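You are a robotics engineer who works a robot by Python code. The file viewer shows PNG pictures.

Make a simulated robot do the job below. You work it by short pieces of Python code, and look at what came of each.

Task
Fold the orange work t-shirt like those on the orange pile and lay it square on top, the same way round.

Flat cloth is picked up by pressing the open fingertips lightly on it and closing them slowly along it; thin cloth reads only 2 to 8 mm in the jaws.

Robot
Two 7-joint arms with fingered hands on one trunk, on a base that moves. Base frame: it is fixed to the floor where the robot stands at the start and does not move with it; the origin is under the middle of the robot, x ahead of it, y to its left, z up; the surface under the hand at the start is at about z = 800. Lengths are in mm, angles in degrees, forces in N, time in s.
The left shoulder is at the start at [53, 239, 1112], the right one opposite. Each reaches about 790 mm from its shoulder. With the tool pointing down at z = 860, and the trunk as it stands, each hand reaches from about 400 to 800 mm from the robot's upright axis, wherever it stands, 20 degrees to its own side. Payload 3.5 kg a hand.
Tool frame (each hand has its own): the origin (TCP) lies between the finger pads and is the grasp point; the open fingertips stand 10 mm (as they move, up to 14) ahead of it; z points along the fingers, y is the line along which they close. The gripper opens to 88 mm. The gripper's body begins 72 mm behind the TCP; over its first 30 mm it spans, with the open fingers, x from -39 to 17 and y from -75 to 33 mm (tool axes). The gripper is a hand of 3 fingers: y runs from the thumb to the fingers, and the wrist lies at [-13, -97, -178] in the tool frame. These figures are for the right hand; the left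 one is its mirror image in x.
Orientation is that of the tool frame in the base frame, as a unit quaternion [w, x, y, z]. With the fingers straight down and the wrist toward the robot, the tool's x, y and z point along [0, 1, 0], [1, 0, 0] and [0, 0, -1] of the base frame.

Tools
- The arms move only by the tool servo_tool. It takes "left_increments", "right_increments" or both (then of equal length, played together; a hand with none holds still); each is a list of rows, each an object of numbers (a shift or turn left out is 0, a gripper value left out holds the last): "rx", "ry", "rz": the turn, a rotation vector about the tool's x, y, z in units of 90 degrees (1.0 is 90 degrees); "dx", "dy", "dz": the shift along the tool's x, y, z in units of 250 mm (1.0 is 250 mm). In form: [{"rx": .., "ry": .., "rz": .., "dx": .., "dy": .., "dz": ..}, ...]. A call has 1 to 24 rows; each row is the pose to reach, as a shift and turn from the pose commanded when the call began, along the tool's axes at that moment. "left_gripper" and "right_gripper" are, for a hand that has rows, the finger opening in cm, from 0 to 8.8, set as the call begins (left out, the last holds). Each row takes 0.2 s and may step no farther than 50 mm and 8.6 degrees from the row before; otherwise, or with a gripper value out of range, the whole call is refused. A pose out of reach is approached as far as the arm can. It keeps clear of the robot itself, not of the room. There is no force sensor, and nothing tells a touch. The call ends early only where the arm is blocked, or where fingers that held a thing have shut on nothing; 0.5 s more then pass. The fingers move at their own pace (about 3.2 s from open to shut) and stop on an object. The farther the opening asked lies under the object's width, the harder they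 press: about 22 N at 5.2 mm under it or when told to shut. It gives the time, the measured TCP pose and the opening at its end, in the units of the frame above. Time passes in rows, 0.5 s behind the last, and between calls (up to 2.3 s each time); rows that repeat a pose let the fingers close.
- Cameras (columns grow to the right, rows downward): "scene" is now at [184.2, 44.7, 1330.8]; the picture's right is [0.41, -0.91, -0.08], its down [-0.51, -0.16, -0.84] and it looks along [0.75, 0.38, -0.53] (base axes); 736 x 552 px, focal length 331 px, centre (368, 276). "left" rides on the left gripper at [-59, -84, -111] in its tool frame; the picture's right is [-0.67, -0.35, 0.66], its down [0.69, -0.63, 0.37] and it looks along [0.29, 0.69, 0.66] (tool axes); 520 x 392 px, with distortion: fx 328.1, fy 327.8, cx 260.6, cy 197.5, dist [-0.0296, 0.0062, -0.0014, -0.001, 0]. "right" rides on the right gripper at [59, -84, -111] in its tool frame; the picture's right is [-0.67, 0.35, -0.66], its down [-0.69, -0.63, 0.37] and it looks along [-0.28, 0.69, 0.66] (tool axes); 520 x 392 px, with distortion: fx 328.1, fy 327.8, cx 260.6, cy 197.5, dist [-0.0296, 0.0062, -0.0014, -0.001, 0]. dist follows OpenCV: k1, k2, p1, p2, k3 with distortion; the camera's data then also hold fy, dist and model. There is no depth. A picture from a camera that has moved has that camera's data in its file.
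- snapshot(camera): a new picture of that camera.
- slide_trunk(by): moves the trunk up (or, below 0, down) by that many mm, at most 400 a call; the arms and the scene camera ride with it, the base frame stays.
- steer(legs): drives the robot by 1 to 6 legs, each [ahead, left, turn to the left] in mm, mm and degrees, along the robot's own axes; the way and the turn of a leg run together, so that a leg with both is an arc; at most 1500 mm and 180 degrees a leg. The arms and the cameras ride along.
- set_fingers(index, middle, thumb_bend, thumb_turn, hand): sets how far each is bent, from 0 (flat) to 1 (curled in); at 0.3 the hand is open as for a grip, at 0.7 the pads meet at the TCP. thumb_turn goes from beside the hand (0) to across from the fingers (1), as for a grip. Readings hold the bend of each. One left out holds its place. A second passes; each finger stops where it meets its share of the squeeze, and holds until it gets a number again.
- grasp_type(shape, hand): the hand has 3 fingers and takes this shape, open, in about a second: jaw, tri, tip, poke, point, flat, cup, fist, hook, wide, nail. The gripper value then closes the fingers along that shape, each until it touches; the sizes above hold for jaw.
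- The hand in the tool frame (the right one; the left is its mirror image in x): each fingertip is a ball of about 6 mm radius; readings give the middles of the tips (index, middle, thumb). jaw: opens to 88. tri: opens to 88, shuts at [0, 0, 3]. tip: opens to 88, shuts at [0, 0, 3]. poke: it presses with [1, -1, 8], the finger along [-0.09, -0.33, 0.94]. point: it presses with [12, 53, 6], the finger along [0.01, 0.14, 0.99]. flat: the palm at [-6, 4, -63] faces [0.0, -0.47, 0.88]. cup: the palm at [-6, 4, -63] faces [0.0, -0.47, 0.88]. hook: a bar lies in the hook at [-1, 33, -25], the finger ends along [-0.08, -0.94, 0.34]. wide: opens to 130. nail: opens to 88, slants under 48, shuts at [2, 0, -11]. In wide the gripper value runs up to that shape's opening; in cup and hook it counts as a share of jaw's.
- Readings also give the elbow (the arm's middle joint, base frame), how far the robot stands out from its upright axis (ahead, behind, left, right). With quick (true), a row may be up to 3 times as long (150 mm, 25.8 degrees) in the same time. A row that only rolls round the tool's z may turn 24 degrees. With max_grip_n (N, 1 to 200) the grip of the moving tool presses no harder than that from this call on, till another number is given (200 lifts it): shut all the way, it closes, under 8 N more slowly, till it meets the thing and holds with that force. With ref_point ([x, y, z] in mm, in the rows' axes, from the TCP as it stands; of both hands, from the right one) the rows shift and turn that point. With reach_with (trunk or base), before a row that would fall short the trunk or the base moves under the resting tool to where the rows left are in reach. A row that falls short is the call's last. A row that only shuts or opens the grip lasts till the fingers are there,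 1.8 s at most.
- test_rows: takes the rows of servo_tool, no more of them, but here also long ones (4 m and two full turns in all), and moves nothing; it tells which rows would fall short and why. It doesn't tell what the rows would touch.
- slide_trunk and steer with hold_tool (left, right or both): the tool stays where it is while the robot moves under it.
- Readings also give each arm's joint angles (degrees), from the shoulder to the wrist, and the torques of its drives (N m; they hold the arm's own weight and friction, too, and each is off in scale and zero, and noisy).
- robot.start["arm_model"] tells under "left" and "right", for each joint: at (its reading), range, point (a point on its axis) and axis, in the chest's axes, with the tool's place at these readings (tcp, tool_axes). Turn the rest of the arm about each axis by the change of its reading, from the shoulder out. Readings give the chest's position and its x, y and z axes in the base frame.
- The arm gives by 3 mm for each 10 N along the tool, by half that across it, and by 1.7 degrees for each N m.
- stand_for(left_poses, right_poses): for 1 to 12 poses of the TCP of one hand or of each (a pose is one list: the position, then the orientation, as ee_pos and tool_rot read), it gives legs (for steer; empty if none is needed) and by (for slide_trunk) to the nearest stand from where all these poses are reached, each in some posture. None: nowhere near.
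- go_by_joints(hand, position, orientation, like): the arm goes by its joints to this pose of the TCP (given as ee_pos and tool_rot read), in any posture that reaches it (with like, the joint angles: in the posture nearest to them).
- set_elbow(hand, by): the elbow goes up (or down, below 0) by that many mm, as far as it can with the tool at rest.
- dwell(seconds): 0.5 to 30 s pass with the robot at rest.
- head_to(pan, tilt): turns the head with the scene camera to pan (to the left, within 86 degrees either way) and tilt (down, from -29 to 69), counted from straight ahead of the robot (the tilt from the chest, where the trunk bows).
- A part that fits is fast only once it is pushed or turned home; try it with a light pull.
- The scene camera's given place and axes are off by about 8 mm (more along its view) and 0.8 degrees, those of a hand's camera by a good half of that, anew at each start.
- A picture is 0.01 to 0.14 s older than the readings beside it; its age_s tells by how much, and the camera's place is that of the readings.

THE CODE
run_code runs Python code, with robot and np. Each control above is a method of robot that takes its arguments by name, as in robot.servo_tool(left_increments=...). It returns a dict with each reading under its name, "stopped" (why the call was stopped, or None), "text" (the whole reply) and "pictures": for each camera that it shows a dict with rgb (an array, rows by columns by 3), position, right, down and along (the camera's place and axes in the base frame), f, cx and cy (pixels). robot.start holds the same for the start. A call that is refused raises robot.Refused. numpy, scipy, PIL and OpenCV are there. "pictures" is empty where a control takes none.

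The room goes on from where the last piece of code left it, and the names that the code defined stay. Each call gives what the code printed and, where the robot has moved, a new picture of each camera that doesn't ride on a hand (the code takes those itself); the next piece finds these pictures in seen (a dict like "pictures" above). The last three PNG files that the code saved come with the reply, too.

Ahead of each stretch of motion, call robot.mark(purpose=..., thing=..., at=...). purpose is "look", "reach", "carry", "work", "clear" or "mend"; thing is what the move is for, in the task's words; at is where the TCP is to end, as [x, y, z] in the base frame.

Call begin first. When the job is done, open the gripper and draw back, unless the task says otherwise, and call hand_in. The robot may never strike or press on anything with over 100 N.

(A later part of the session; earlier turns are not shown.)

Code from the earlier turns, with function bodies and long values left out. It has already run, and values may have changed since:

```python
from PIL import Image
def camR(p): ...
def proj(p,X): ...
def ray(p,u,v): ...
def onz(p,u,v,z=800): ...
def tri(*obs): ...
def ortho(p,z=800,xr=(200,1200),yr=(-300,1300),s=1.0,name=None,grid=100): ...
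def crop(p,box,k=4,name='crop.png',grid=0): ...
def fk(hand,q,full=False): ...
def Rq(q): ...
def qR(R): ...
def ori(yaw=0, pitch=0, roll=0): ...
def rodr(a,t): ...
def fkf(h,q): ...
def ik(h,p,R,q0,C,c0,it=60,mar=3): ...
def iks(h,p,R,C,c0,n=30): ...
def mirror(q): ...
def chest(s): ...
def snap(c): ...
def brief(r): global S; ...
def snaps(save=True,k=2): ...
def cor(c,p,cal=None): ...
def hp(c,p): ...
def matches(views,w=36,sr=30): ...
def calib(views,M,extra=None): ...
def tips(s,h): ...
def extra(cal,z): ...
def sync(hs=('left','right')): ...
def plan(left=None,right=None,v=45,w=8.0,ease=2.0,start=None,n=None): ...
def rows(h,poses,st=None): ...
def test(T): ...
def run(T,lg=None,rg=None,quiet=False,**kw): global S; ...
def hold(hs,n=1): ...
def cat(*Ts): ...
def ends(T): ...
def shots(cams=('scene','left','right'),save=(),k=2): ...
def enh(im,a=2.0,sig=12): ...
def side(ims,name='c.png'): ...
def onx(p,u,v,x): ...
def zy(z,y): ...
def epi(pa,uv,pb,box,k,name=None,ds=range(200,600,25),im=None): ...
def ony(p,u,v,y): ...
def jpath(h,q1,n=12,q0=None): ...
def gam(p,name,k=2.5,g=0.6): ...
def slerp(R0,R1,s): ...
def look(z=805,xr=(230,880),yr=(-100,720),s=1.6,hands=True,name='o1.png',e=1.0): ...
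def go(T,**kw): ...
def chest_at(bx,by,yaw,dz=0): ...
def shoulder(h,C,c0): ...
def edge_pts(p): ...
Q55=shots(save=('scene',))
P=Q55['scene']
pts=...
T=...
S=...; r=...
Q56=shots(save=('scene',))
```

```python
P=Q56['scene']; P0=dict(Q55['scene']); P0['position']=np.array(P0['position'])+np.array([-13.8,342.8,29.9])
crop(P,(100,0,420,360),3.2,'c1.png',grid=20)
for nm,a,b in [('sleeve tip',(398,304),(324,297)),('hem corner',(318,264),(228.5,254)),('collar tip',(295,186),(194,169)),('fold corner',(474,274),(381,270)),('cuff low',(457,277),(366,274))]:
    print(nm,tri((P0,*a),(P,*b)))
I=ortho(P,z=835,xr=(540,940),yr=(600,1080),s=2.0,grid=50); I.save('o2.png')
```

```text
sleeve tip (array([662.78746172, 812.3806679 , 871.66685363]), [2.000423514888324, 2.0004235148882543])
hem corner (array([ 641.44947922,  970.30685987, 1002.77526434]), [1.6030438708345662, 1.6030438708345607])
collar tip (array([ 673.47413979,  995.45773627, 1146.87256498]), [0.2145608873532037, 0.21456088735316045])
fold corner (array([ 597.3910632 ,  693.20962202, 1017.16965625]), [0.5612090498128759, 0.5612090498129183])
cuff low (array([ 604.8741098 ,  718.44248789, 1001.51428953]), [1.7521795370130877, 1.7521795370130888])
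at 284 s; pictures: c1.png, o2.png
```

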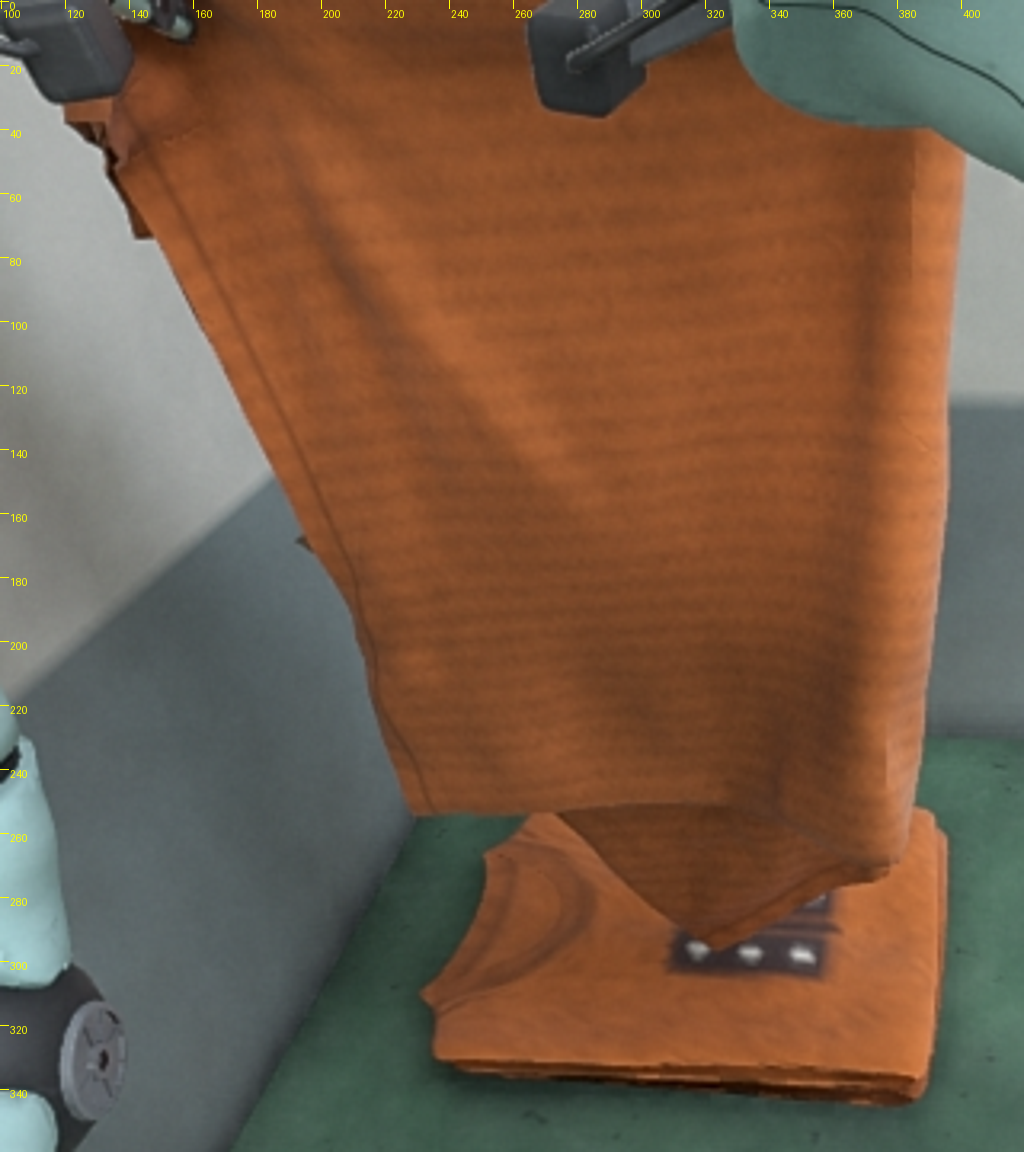

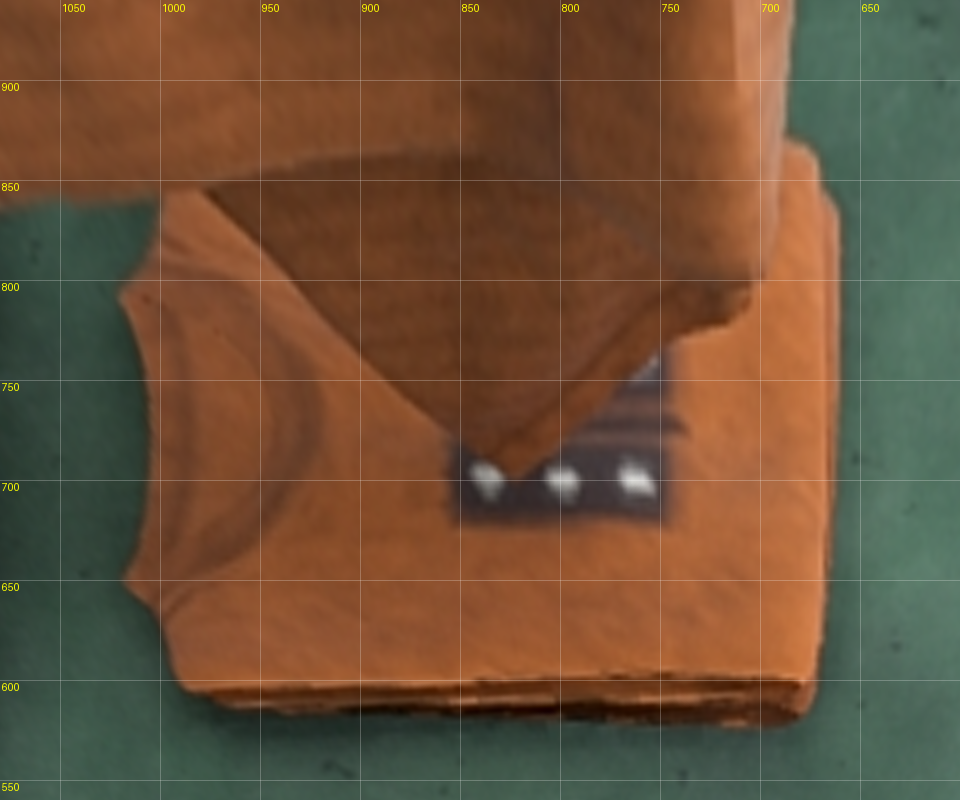

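```python
robot.mark(purpose='work',thing='loose side of the orange t-shirt, folded under on the pile',at=[855,956,1125])
YL,YR=956,718
def both(pts,pl=54,yl=0,yr=5):
    return dict(left=[(np.array([x,YL,z],float),ori(yl,pl)) for x,z in pts],right=[(np.array([x,YR,z],float),ori(yr,pl)) for x,z in pts])
T=plan(**both([(664,1335),(690,1310),(765,1240)]),v=15)
print(len(T['left']))
go(T)
Q57=shots(); P=Q57['scene']
crop(P,(180,130,440,360),4.5,'c1.png',grid=20)
I=ortho(P,z=837,xr=(540,940),yr=(600,1080),s=2.0,grid=50); I.save('o2.png')
```

```text
14
t 288.0 stopped None base [48.7, 671.2, 4.1] trunk [-255.0, 200.0] chest [55.1, 673.8, 1178.3] head [0.0, 35.9]
  left [764.9, 951.8, 1240.9] [0.32, 0.629, 0.631, 0.322] open 0.0 q [64.6, 22.1, 4.7, 83.5, 26.2, -59.3, 25.1] el [360.0, 989.0, 1065.0]
  right [765.4, 715.2, 1240.0] [0.306, 0.604, 0.655, 0.336] open 0.0 q [91.9, 28.1, -55.9, 74.7, 22.0, -75.1, 94.5] el [430.0, 440.0, 1195.0]
  ! left joints allow a turn about the tool's z of: [100.0, -130.0]
  ! right joints allow a turn about the tool's z of: [70.0, -60.0]
at 288 s; pictures: scene, c1.png, o2.png
```

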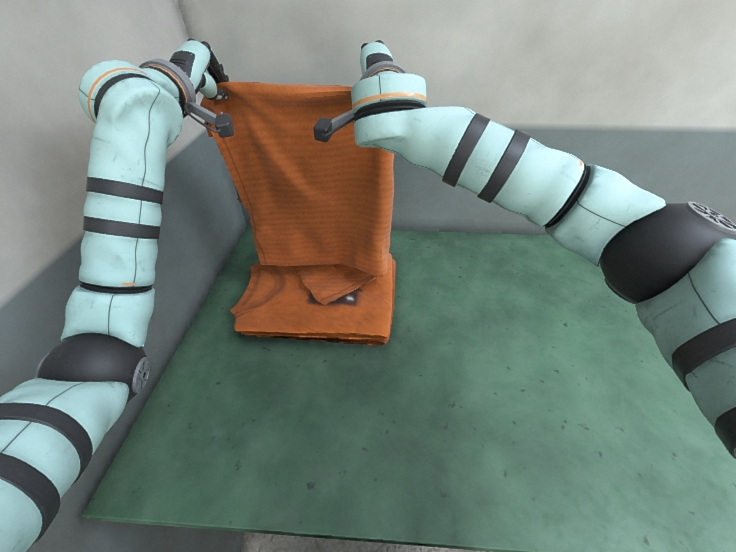

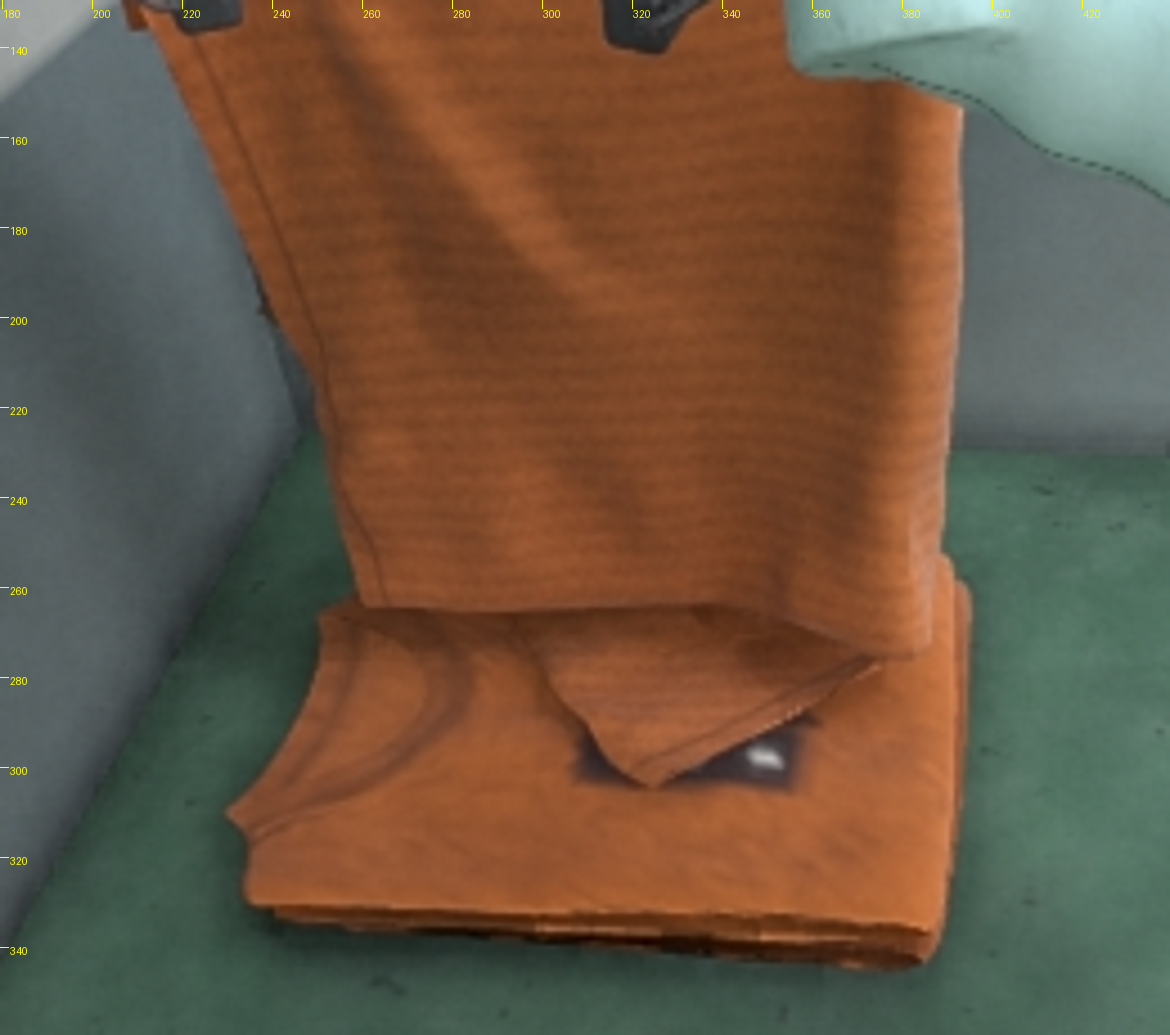

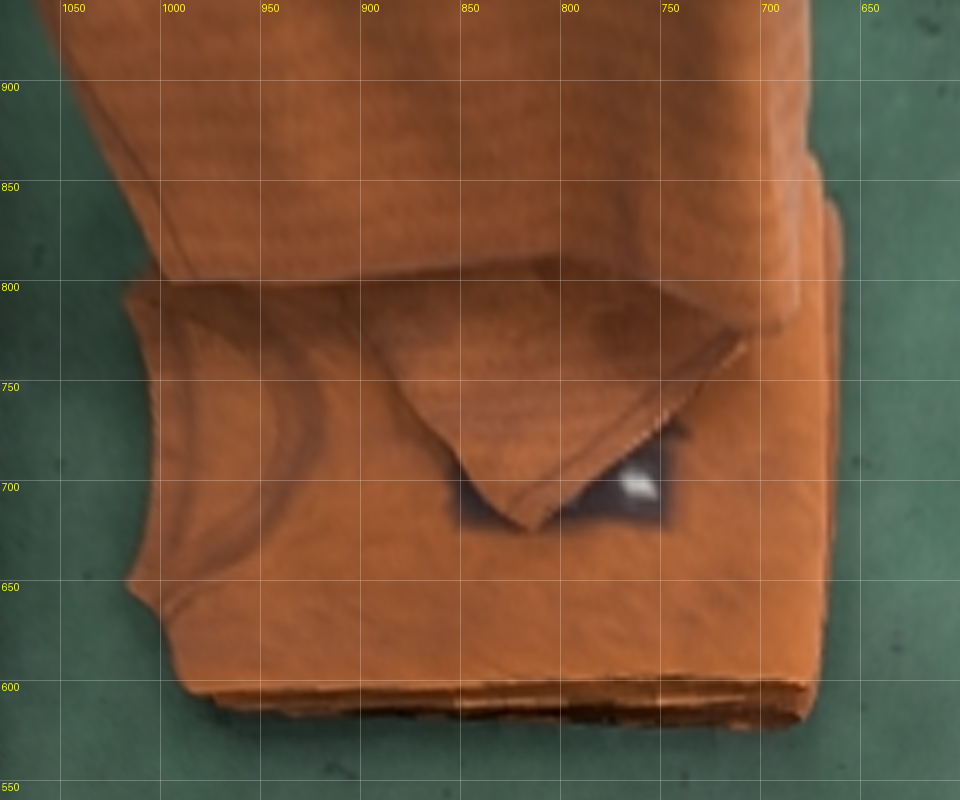

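```python
sync(); YL,YR=954,716
T=plan(**both([(812,1197),(858,1150)],yr=8),v=15)
go(T)
Q58=shots(); P=Q58['scene']
crop(P,(200,130,440,360),4.5,'c1.png',grid=20)
I=ortho(P,z=840,xr=(540,940),yr=(600,1080),s=2.0,grid=50); I.save('o2.png')
```

```text
t 291.9 stopped None base [48.7, 671.2, 4.1] trunk [-255.0, 200.0] chest [55.5, 674.1, 1178.5] head [0.0, 35.9]
  left [858.1, 954.1, 1149.8] [0.32, 0.631, 0.629, 0.32] open 0.0 q [71.8, 21.3, -1.8, 47.3, 19.3, -24.5, 14.5] el [377.0, 972.0, 1098.0]
  right [858.2, 716.3, 1149.9] [0.299, 0.584, 0.673, 0.341] open 0.0 q [92.9, 15.4, -64.7, 35.6, 1.4, -39.1, 98.7] el [423.0, 506.0, 1177.0]
  ! left joints allow a turn about the tool's z of: [10.0, -60.0]
  ! right joints allow a turn about the tool's z of: [20.0, -50.0]
at 292 s; pictures: scene, c1.png, o2.png
```

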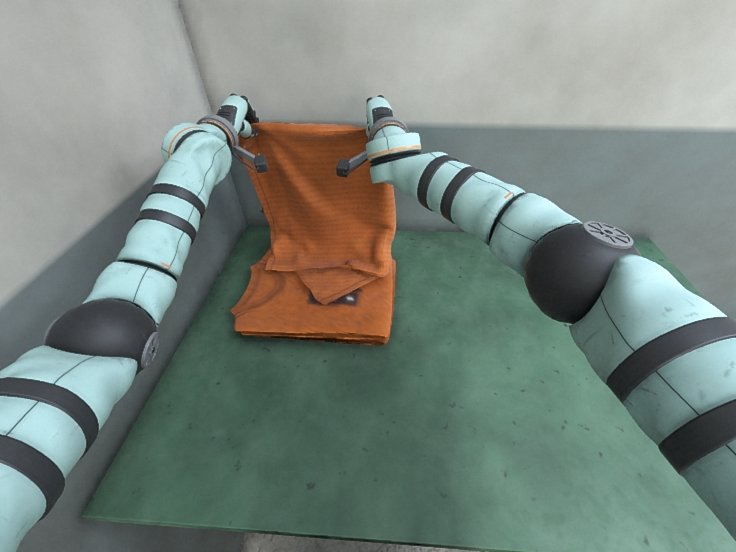

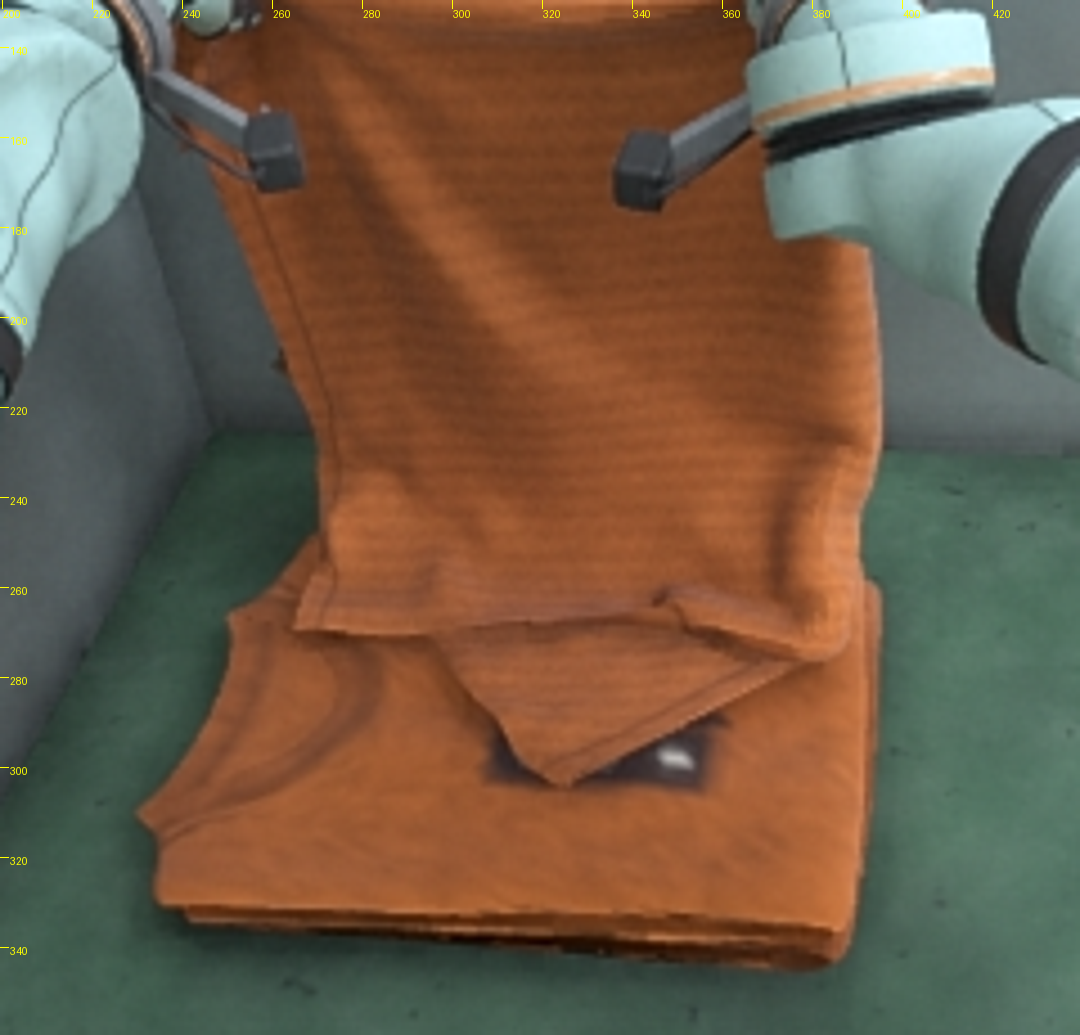

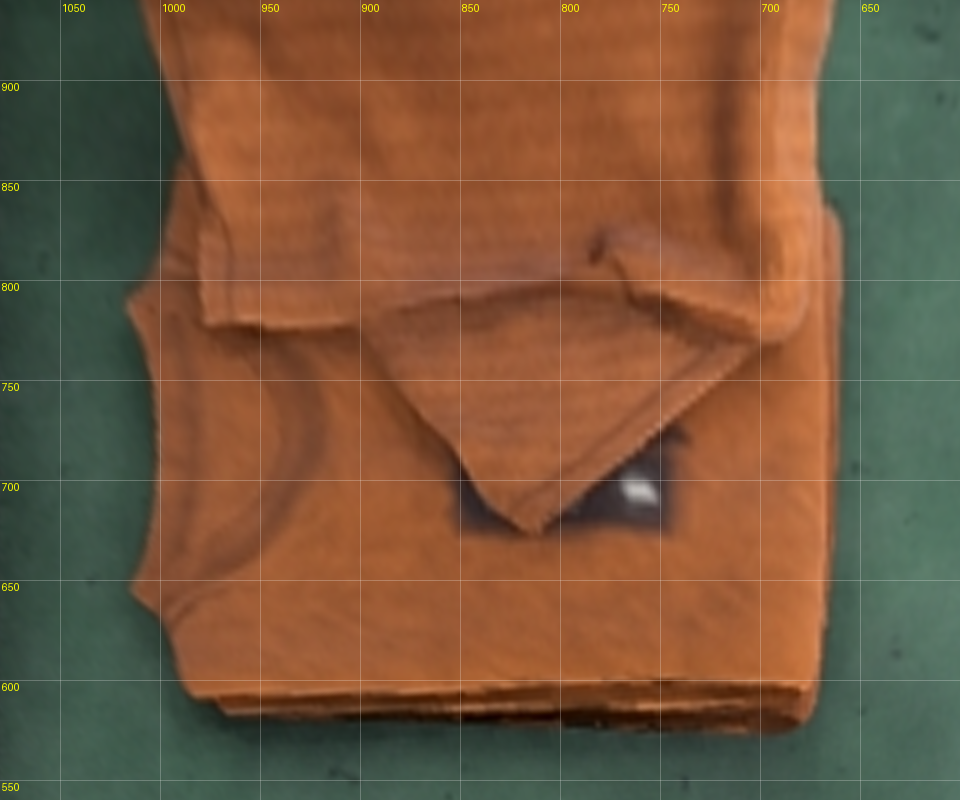

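```python
T=plan(**both([(860,1115),(845,1092),(800,1055)],yr=7),v=13)
go(T)
Q59=shots(); P=Q59['scene']
crop(P,(200,130,440,360),4.5,'c1.png',grid=20)
side([Image.fromarray(Q59[h]['rgb']).resize((780,588),Image.BICUBIC) for h in('left','right')],'hands.png')
```

```text
t 295.1 stopped None base [48.7, 671.2, 4.1] trunk [-255.0, 200.0] chest [54.9, 674.0, 1178.5] head [0.0, 35.9]
  left [799.0, 953.6, 1055.1] [0.321, 0.631, 0.629, 0.32] open 0.0 q [51.4, 16.6, 1.6, 69.3, 13.5, -26.3, 15.9] el [321.0, 977.0, 996.0]
  right [798.9, 714.4, 1055.6] [0.301, 0.587, 0.67, 0.339] open 0.0 q [77.7, 21.1, -64.1, 61.2, -5.7, -57.8, 109.1] el [418.0, 452.0, 1106.0]
  ! left joints allow a turn about the tool's z of: [30.0, -40.0]
  ! right joints allow a turn about the tool's z of: [60.0, -110.0]
at 295 s; pictures: scene, c1.png, hands.png
```

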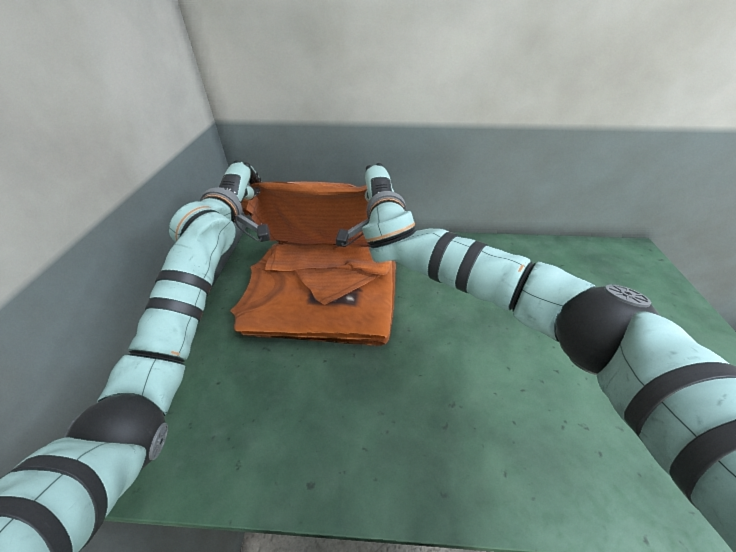

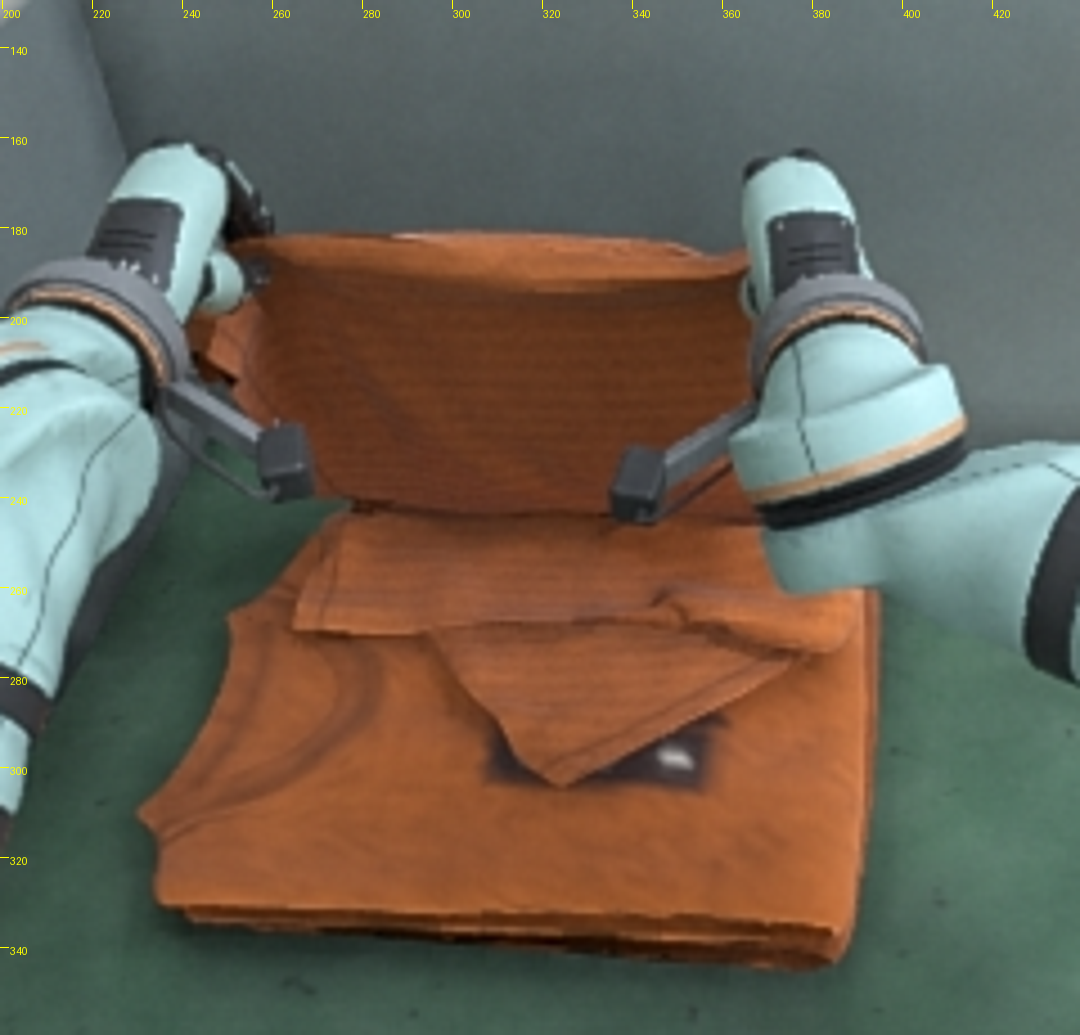

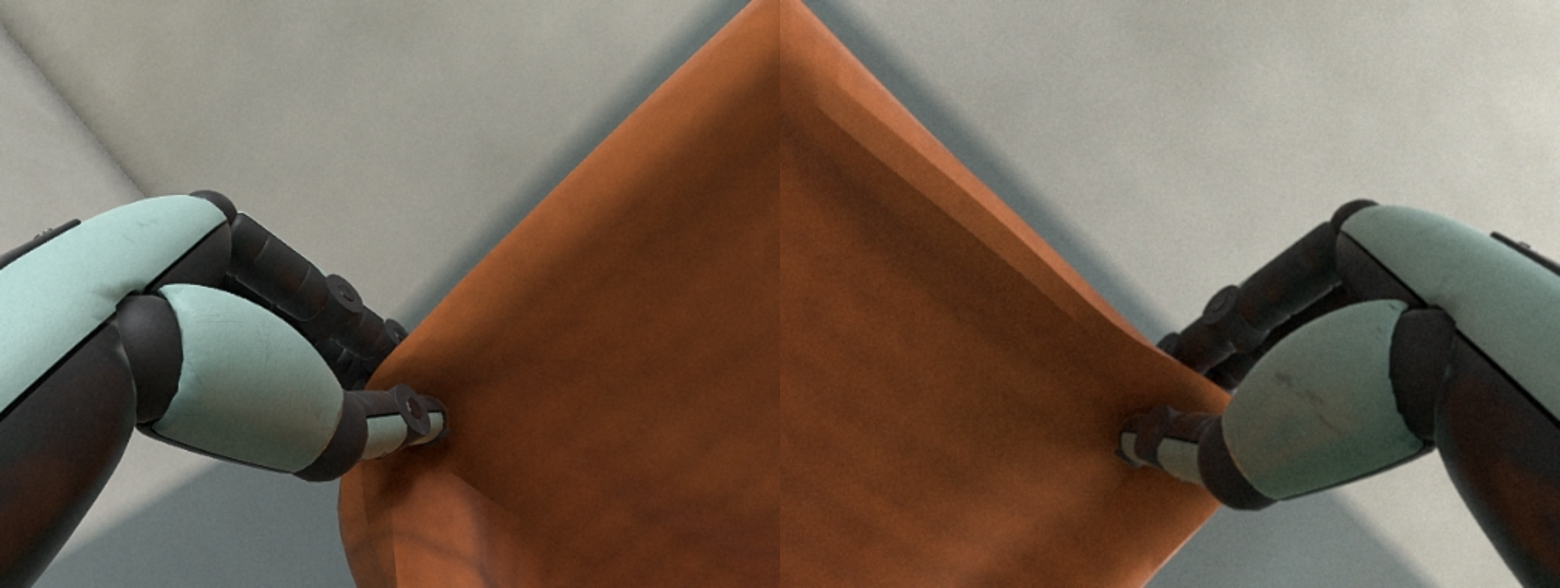

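```python
print(onz(P,320,243,850),onz(P,280,243,848))
robot.mark(purpose='carry',thing='folded orange t-shirt',at=[612,952,856])
T=plan(**both([(690,948)],pl=48,yr=3),v=18)
go(T); print(S['stands out'])
Q60=shots(); P=Q60['scene']
crop(P,(200,150,440,380),4.5,'c1.png',grid=20)
I=ortho(P,z=856,xr=(540,940),yr=(600,1080),s=2.0,grid=50); I.save('o2.png')
```

```text
[877.34538976 857.25090384 850.        ] [873.99866881 963.37110636 848.        ]
t 297.7 stopped None base [48.7, 671.2, 4.1] trunk [-255.0, 200.0] chest [53.9, 673.8, 1178.6] head [0.0, 35.9]
  left [689.0, 953.4, 948.4] [0.29, 0.647, 0.644, 0.288] open 0.0 q [27.3, 13.5, 0.5, 92.8, 13.5, -31.9, 16.7] el [214.0, 981.0, 912.0]
  right [689.1, 714.0, 948.1] [0.28, 0.625, 0.665, 0.297] open 0.0 q [60.3, 20.4, -63.9, 82.4, -5.7, -81.0, 112.7] el [378.0, 425.0, 1020.0]
  ! left joints allow a turn about the tool's z of: [50.0, -20.0]
  ! right joints allow a turn about the tool's z of: [80.0, -190.0]
[680.0, 260.0, 350.0, 340.0]
at 298 s; pictures: scene, c1.png, o2.png
```

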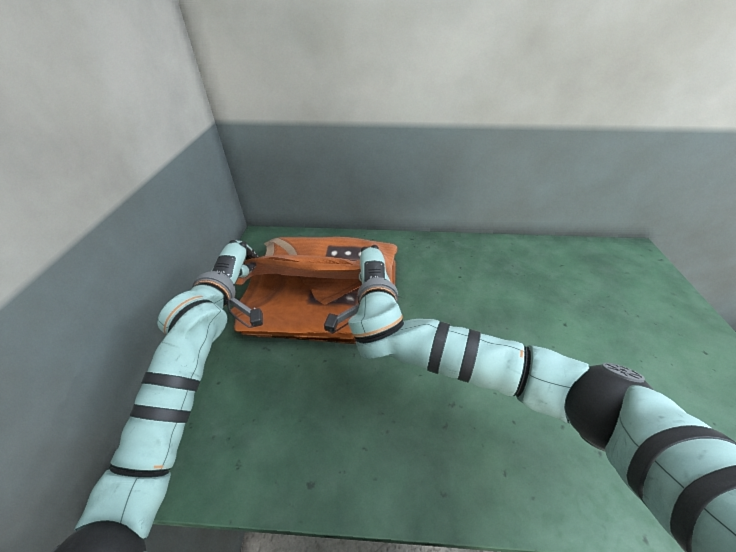

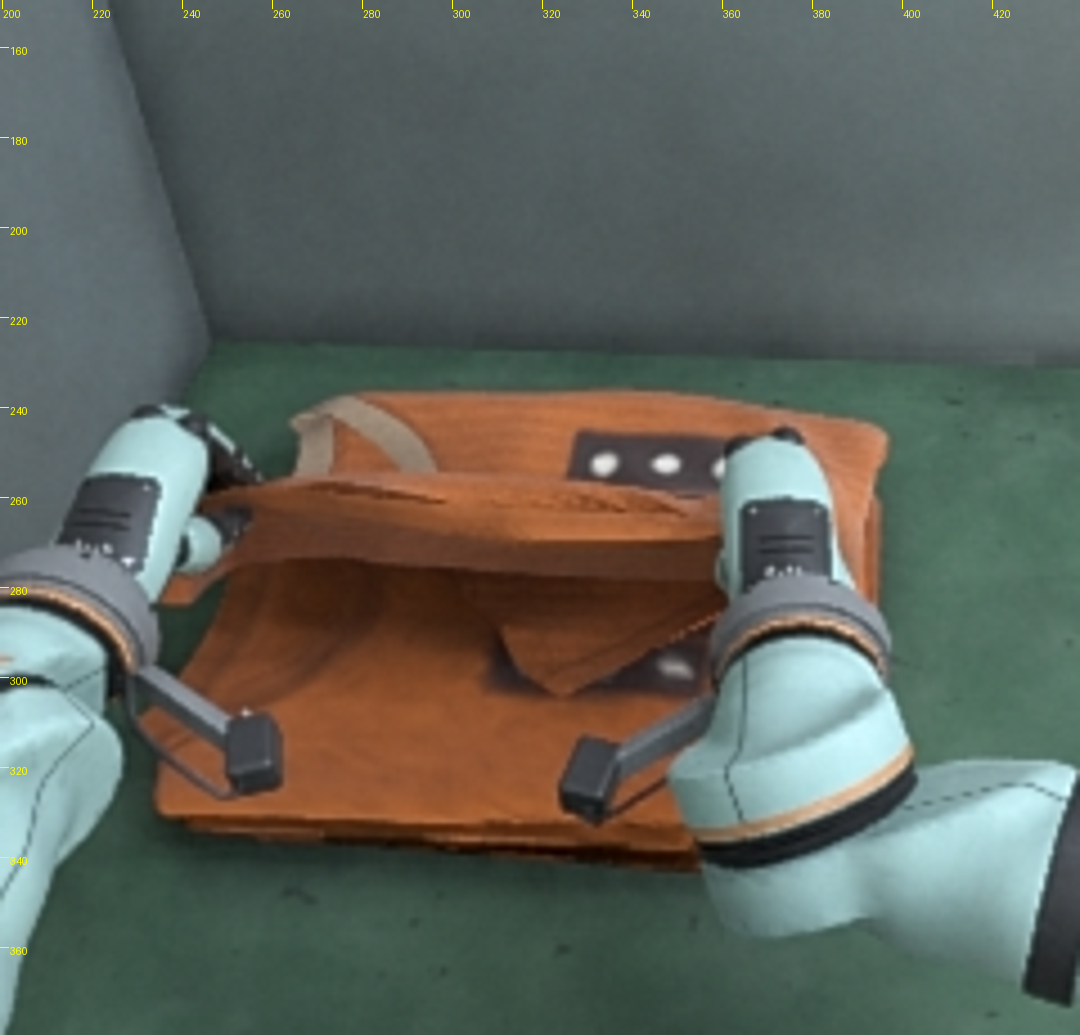

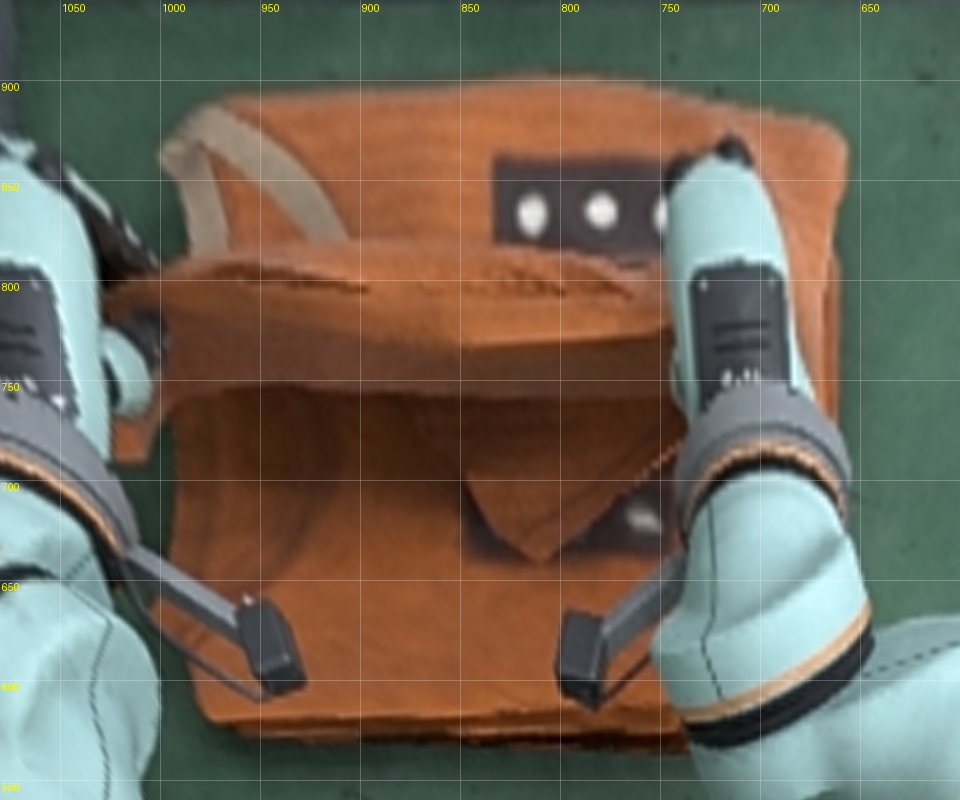

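```python
T=plan(**both([(640,893),(614,860)],pl=45,yr=0),v=13)
go(T); print(S['stands out'])
Q61=shots(); P=Q61['scene']
crop(P,(200,200,440,400),4.5,'c1.png',grid=20)
I=ortho(P,z=858,xr=(540,940),yr=(600,1080),s=2.0,grid=50); I.save('o2.png')
side([Image.fromarray(Q61[h]['rgb']).resize((780,588),Image.BICUBIC) for h in('left','right')],'hands.png')
```

```text
t 301.2 stopped None base [48.7, 671.2, 4.1] trunk [-255.0, 200.0] chest [52.9, 673.7, 1178.9] head [0.0, 35.9]
  left [613.2, 953.7, 860.4] [0.272, 0.656, 0.65, 0.271] open 0.0 q [11.7, 11.9, -2.1, 98.1, 10.1, -23.8, 14.0] el [132.0, 977.0, 885.0]
  right [613.5, 713.3, 860.8] [0.273, 0.651, 0.654, 0.272] open 0.0 q [48.5, 16.0, -68.2, 84.8, -11.9, -90.9, 120.0] el [333.0, 428.0, 965.0]
  ! left joints allow a turn about the tool's z of: [280.0, -20.0]
  ! right joints allow a turn about the tool's z of: [50.0, -180.0]
[600.0, 260.0, 360.0, 330.0]
at 301 s; pictures: scene, c1.png, o2.png, hands.png
```

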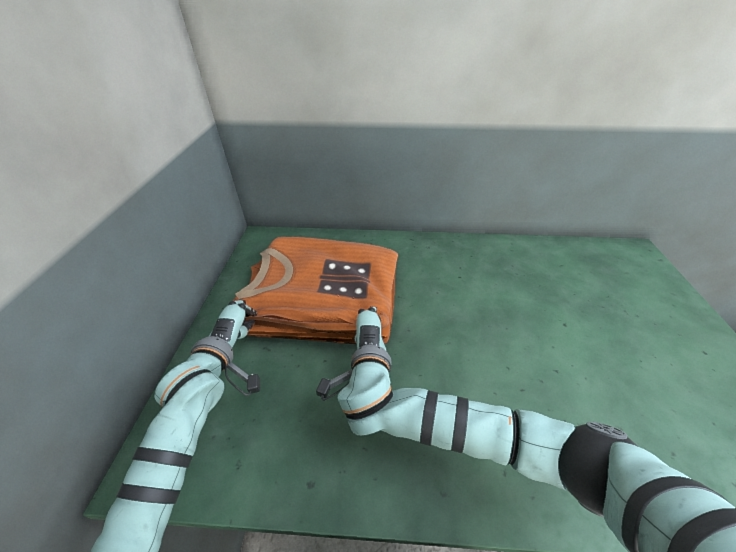

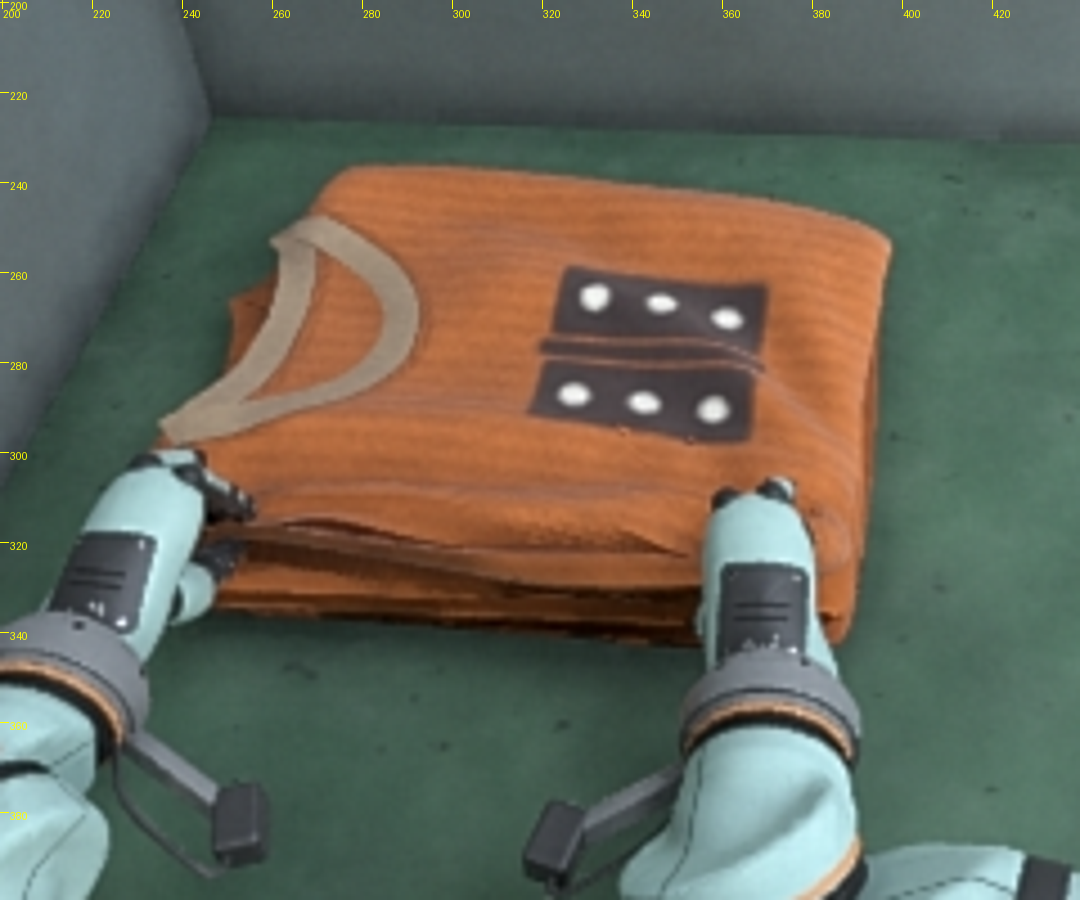

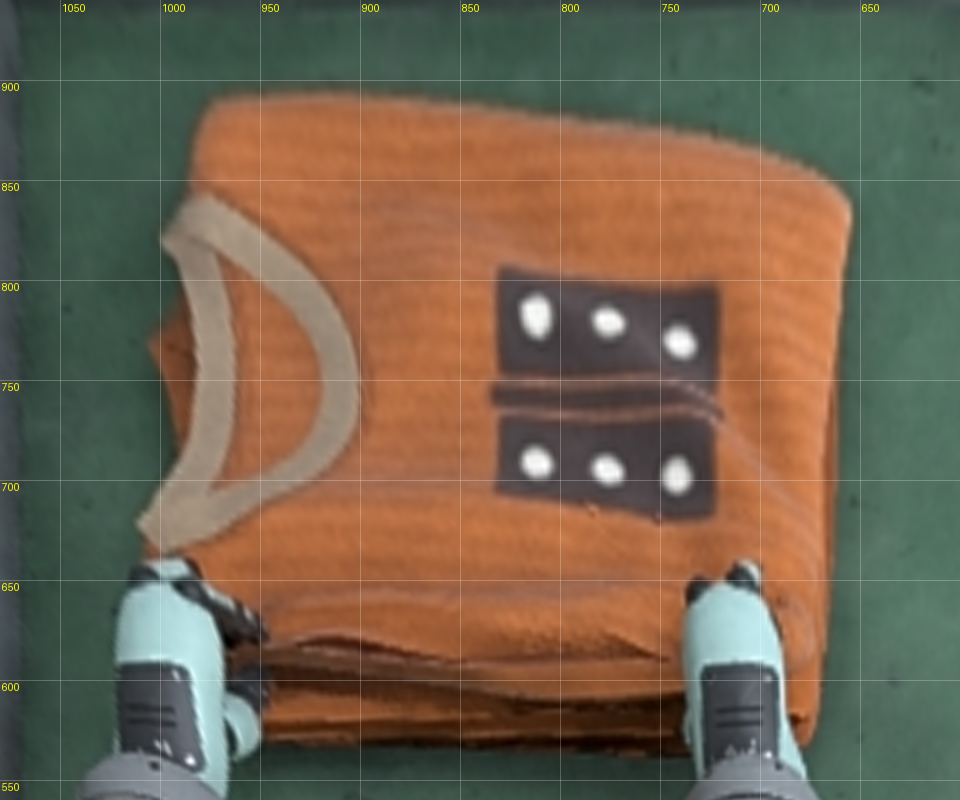

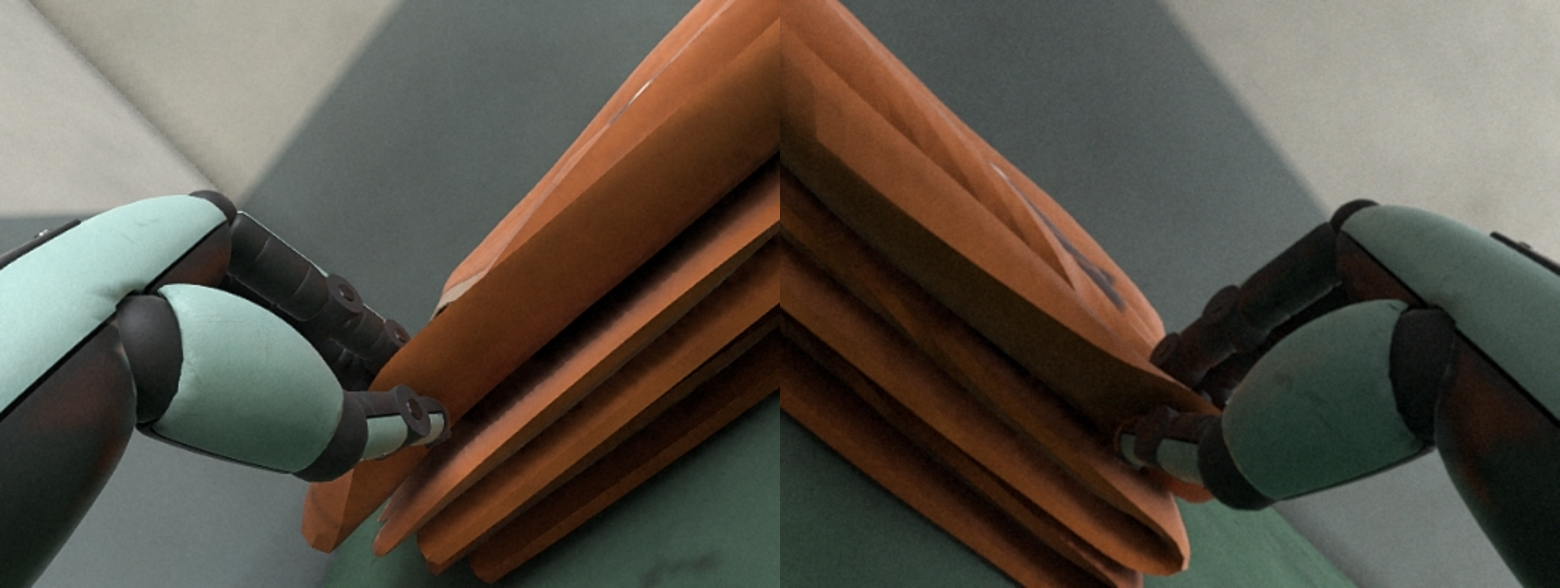

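```python
go(plan(left=[[602,957,858]],right=[[613,716,858]],v=6),quiet=True)
Qa=shots(); ortho(Qa['scene'],z=865,xr=(540,940),yr=(600,1080),s=2.0,grid=50).save('o1.png')
side([Image.fromarray(Qa[h]['rgb']).resize((780,588),Image.BICUBIC) for h in('left','right')],'hands.png')
brief(S)
```

```text
t 303.4 stopped None base [48.7, 671.1, 4.1] trunk [-255.0, 200.0] chest [52.6, 673.4, 1178.9] head [0.0, 35.9]
  left [601.0, 956.4, 859.2] [0.272, 0.655, 0.65, 0.271] open 0.0 q [9.6, 12.5, -2.2, 100.3, 10.5, -23.7, 14.1] el [120.0, 980.0, 883.0]
  right [612.2, 713.5, 859.4] [0.272, 0.651, 0.654, 0.272] open 0.0 q [48.3, 15.9, -68.3, 84.6, -12.3, -90.9, 120.2] el [332.0, 429.0, 964.0]
  ! left joints allow a turn about the tool's z of: [280.0, -20.0]
  ! right joints allow a turn about the tool's z of: [50.0, -180.0]
at 303 s; pictures: scene, o1.png, hands.png
```

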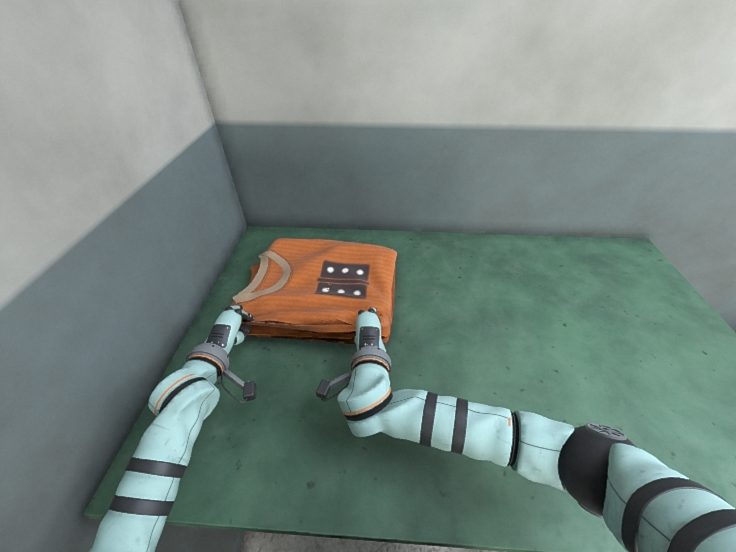

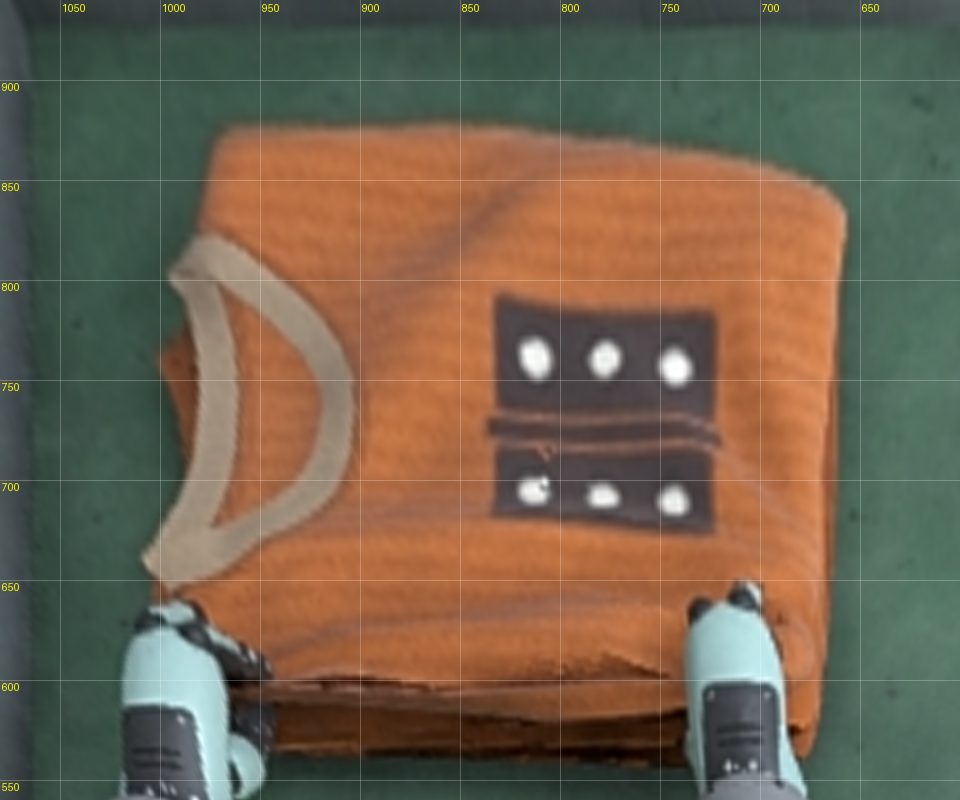

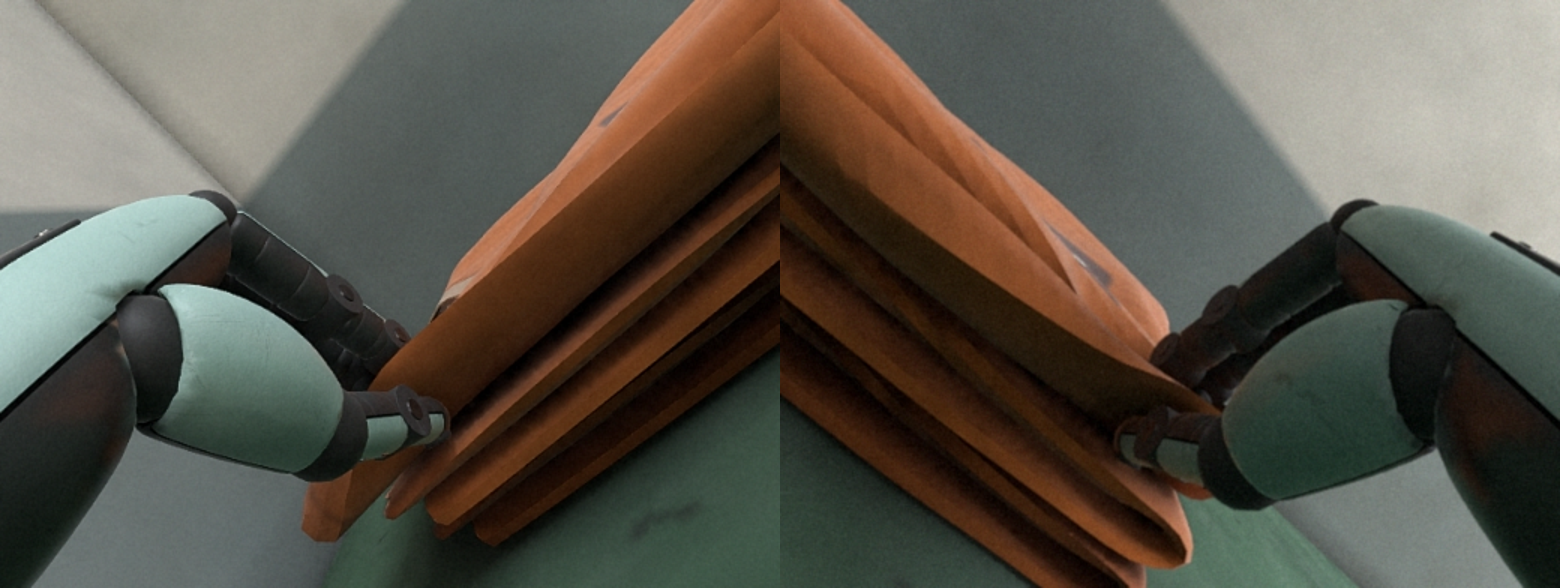

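```python
robot.mark(purpose='clear',thing='folded orange t-shirt on the pile',at=[540,950,960])
run(hold(['left','right'],1),lg=2.0,rg=2.0,quiet=True)
T=plan(left=[(np.array([578,957,859.]),ori(0,45)),(np.array([556,955,880.]),ori(0,41)),(np.array([545,950,935.]),ori(0,32))],
       right=[(np.array([588,716,859.]),ori(0,45)),(np.array([562,714,880.]),ori(0,41)),(np.array([545,700,935.]),ori(0,32))],v=15)
go(T); print(S['stands out'])
Q62=shots(); P=Q62['scene']
crop(P,(200,200,440,400),4.5,'c1.png',grid=20)
ortho(P,z=862,xr=(540,940),yr=(600,1080),s=2.0,grid=50).save('o2.png')
side([Image.fromarray(Q62[h]['rgb']).resize((780,588),Image.BICUBIC) for h in('left','right')],'hands.png')
```

```text
t 307.9 stopped None base [48.7, 671.2, 4.1] trunk [-255.0, 200.0] chest [52.6, 673.6, 1178.8] head [0.0, 35.9]
  left [545.2, 951.3, 934.9] [0.196, 0.682, 0.677, 0.195] open 20.0 q [10.2, 14.4, 0.7, 124.4, 27.7, -68.3, 26.3] el [123.0, 991.0, 886.0]
  right [545.7, 697.7, 935.2] [0.194, 0.678, 0.682, 0.197] open 20.0 q [41.8, 16.1, -54.1, 112.0, 9.8, -110.7, 101.9] el [311.0, 416.0, 946.0]
  ! left joints allow a turn about the tool's z of: [300.0, -30.0]
  ! right joints allow a turn about the tool's z of: [40.0, -350.0]
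[540.0, 260.0, 370.0, 340.0]
at 308 s; pictures: scene, c1.png, o2.png, hands.png
```

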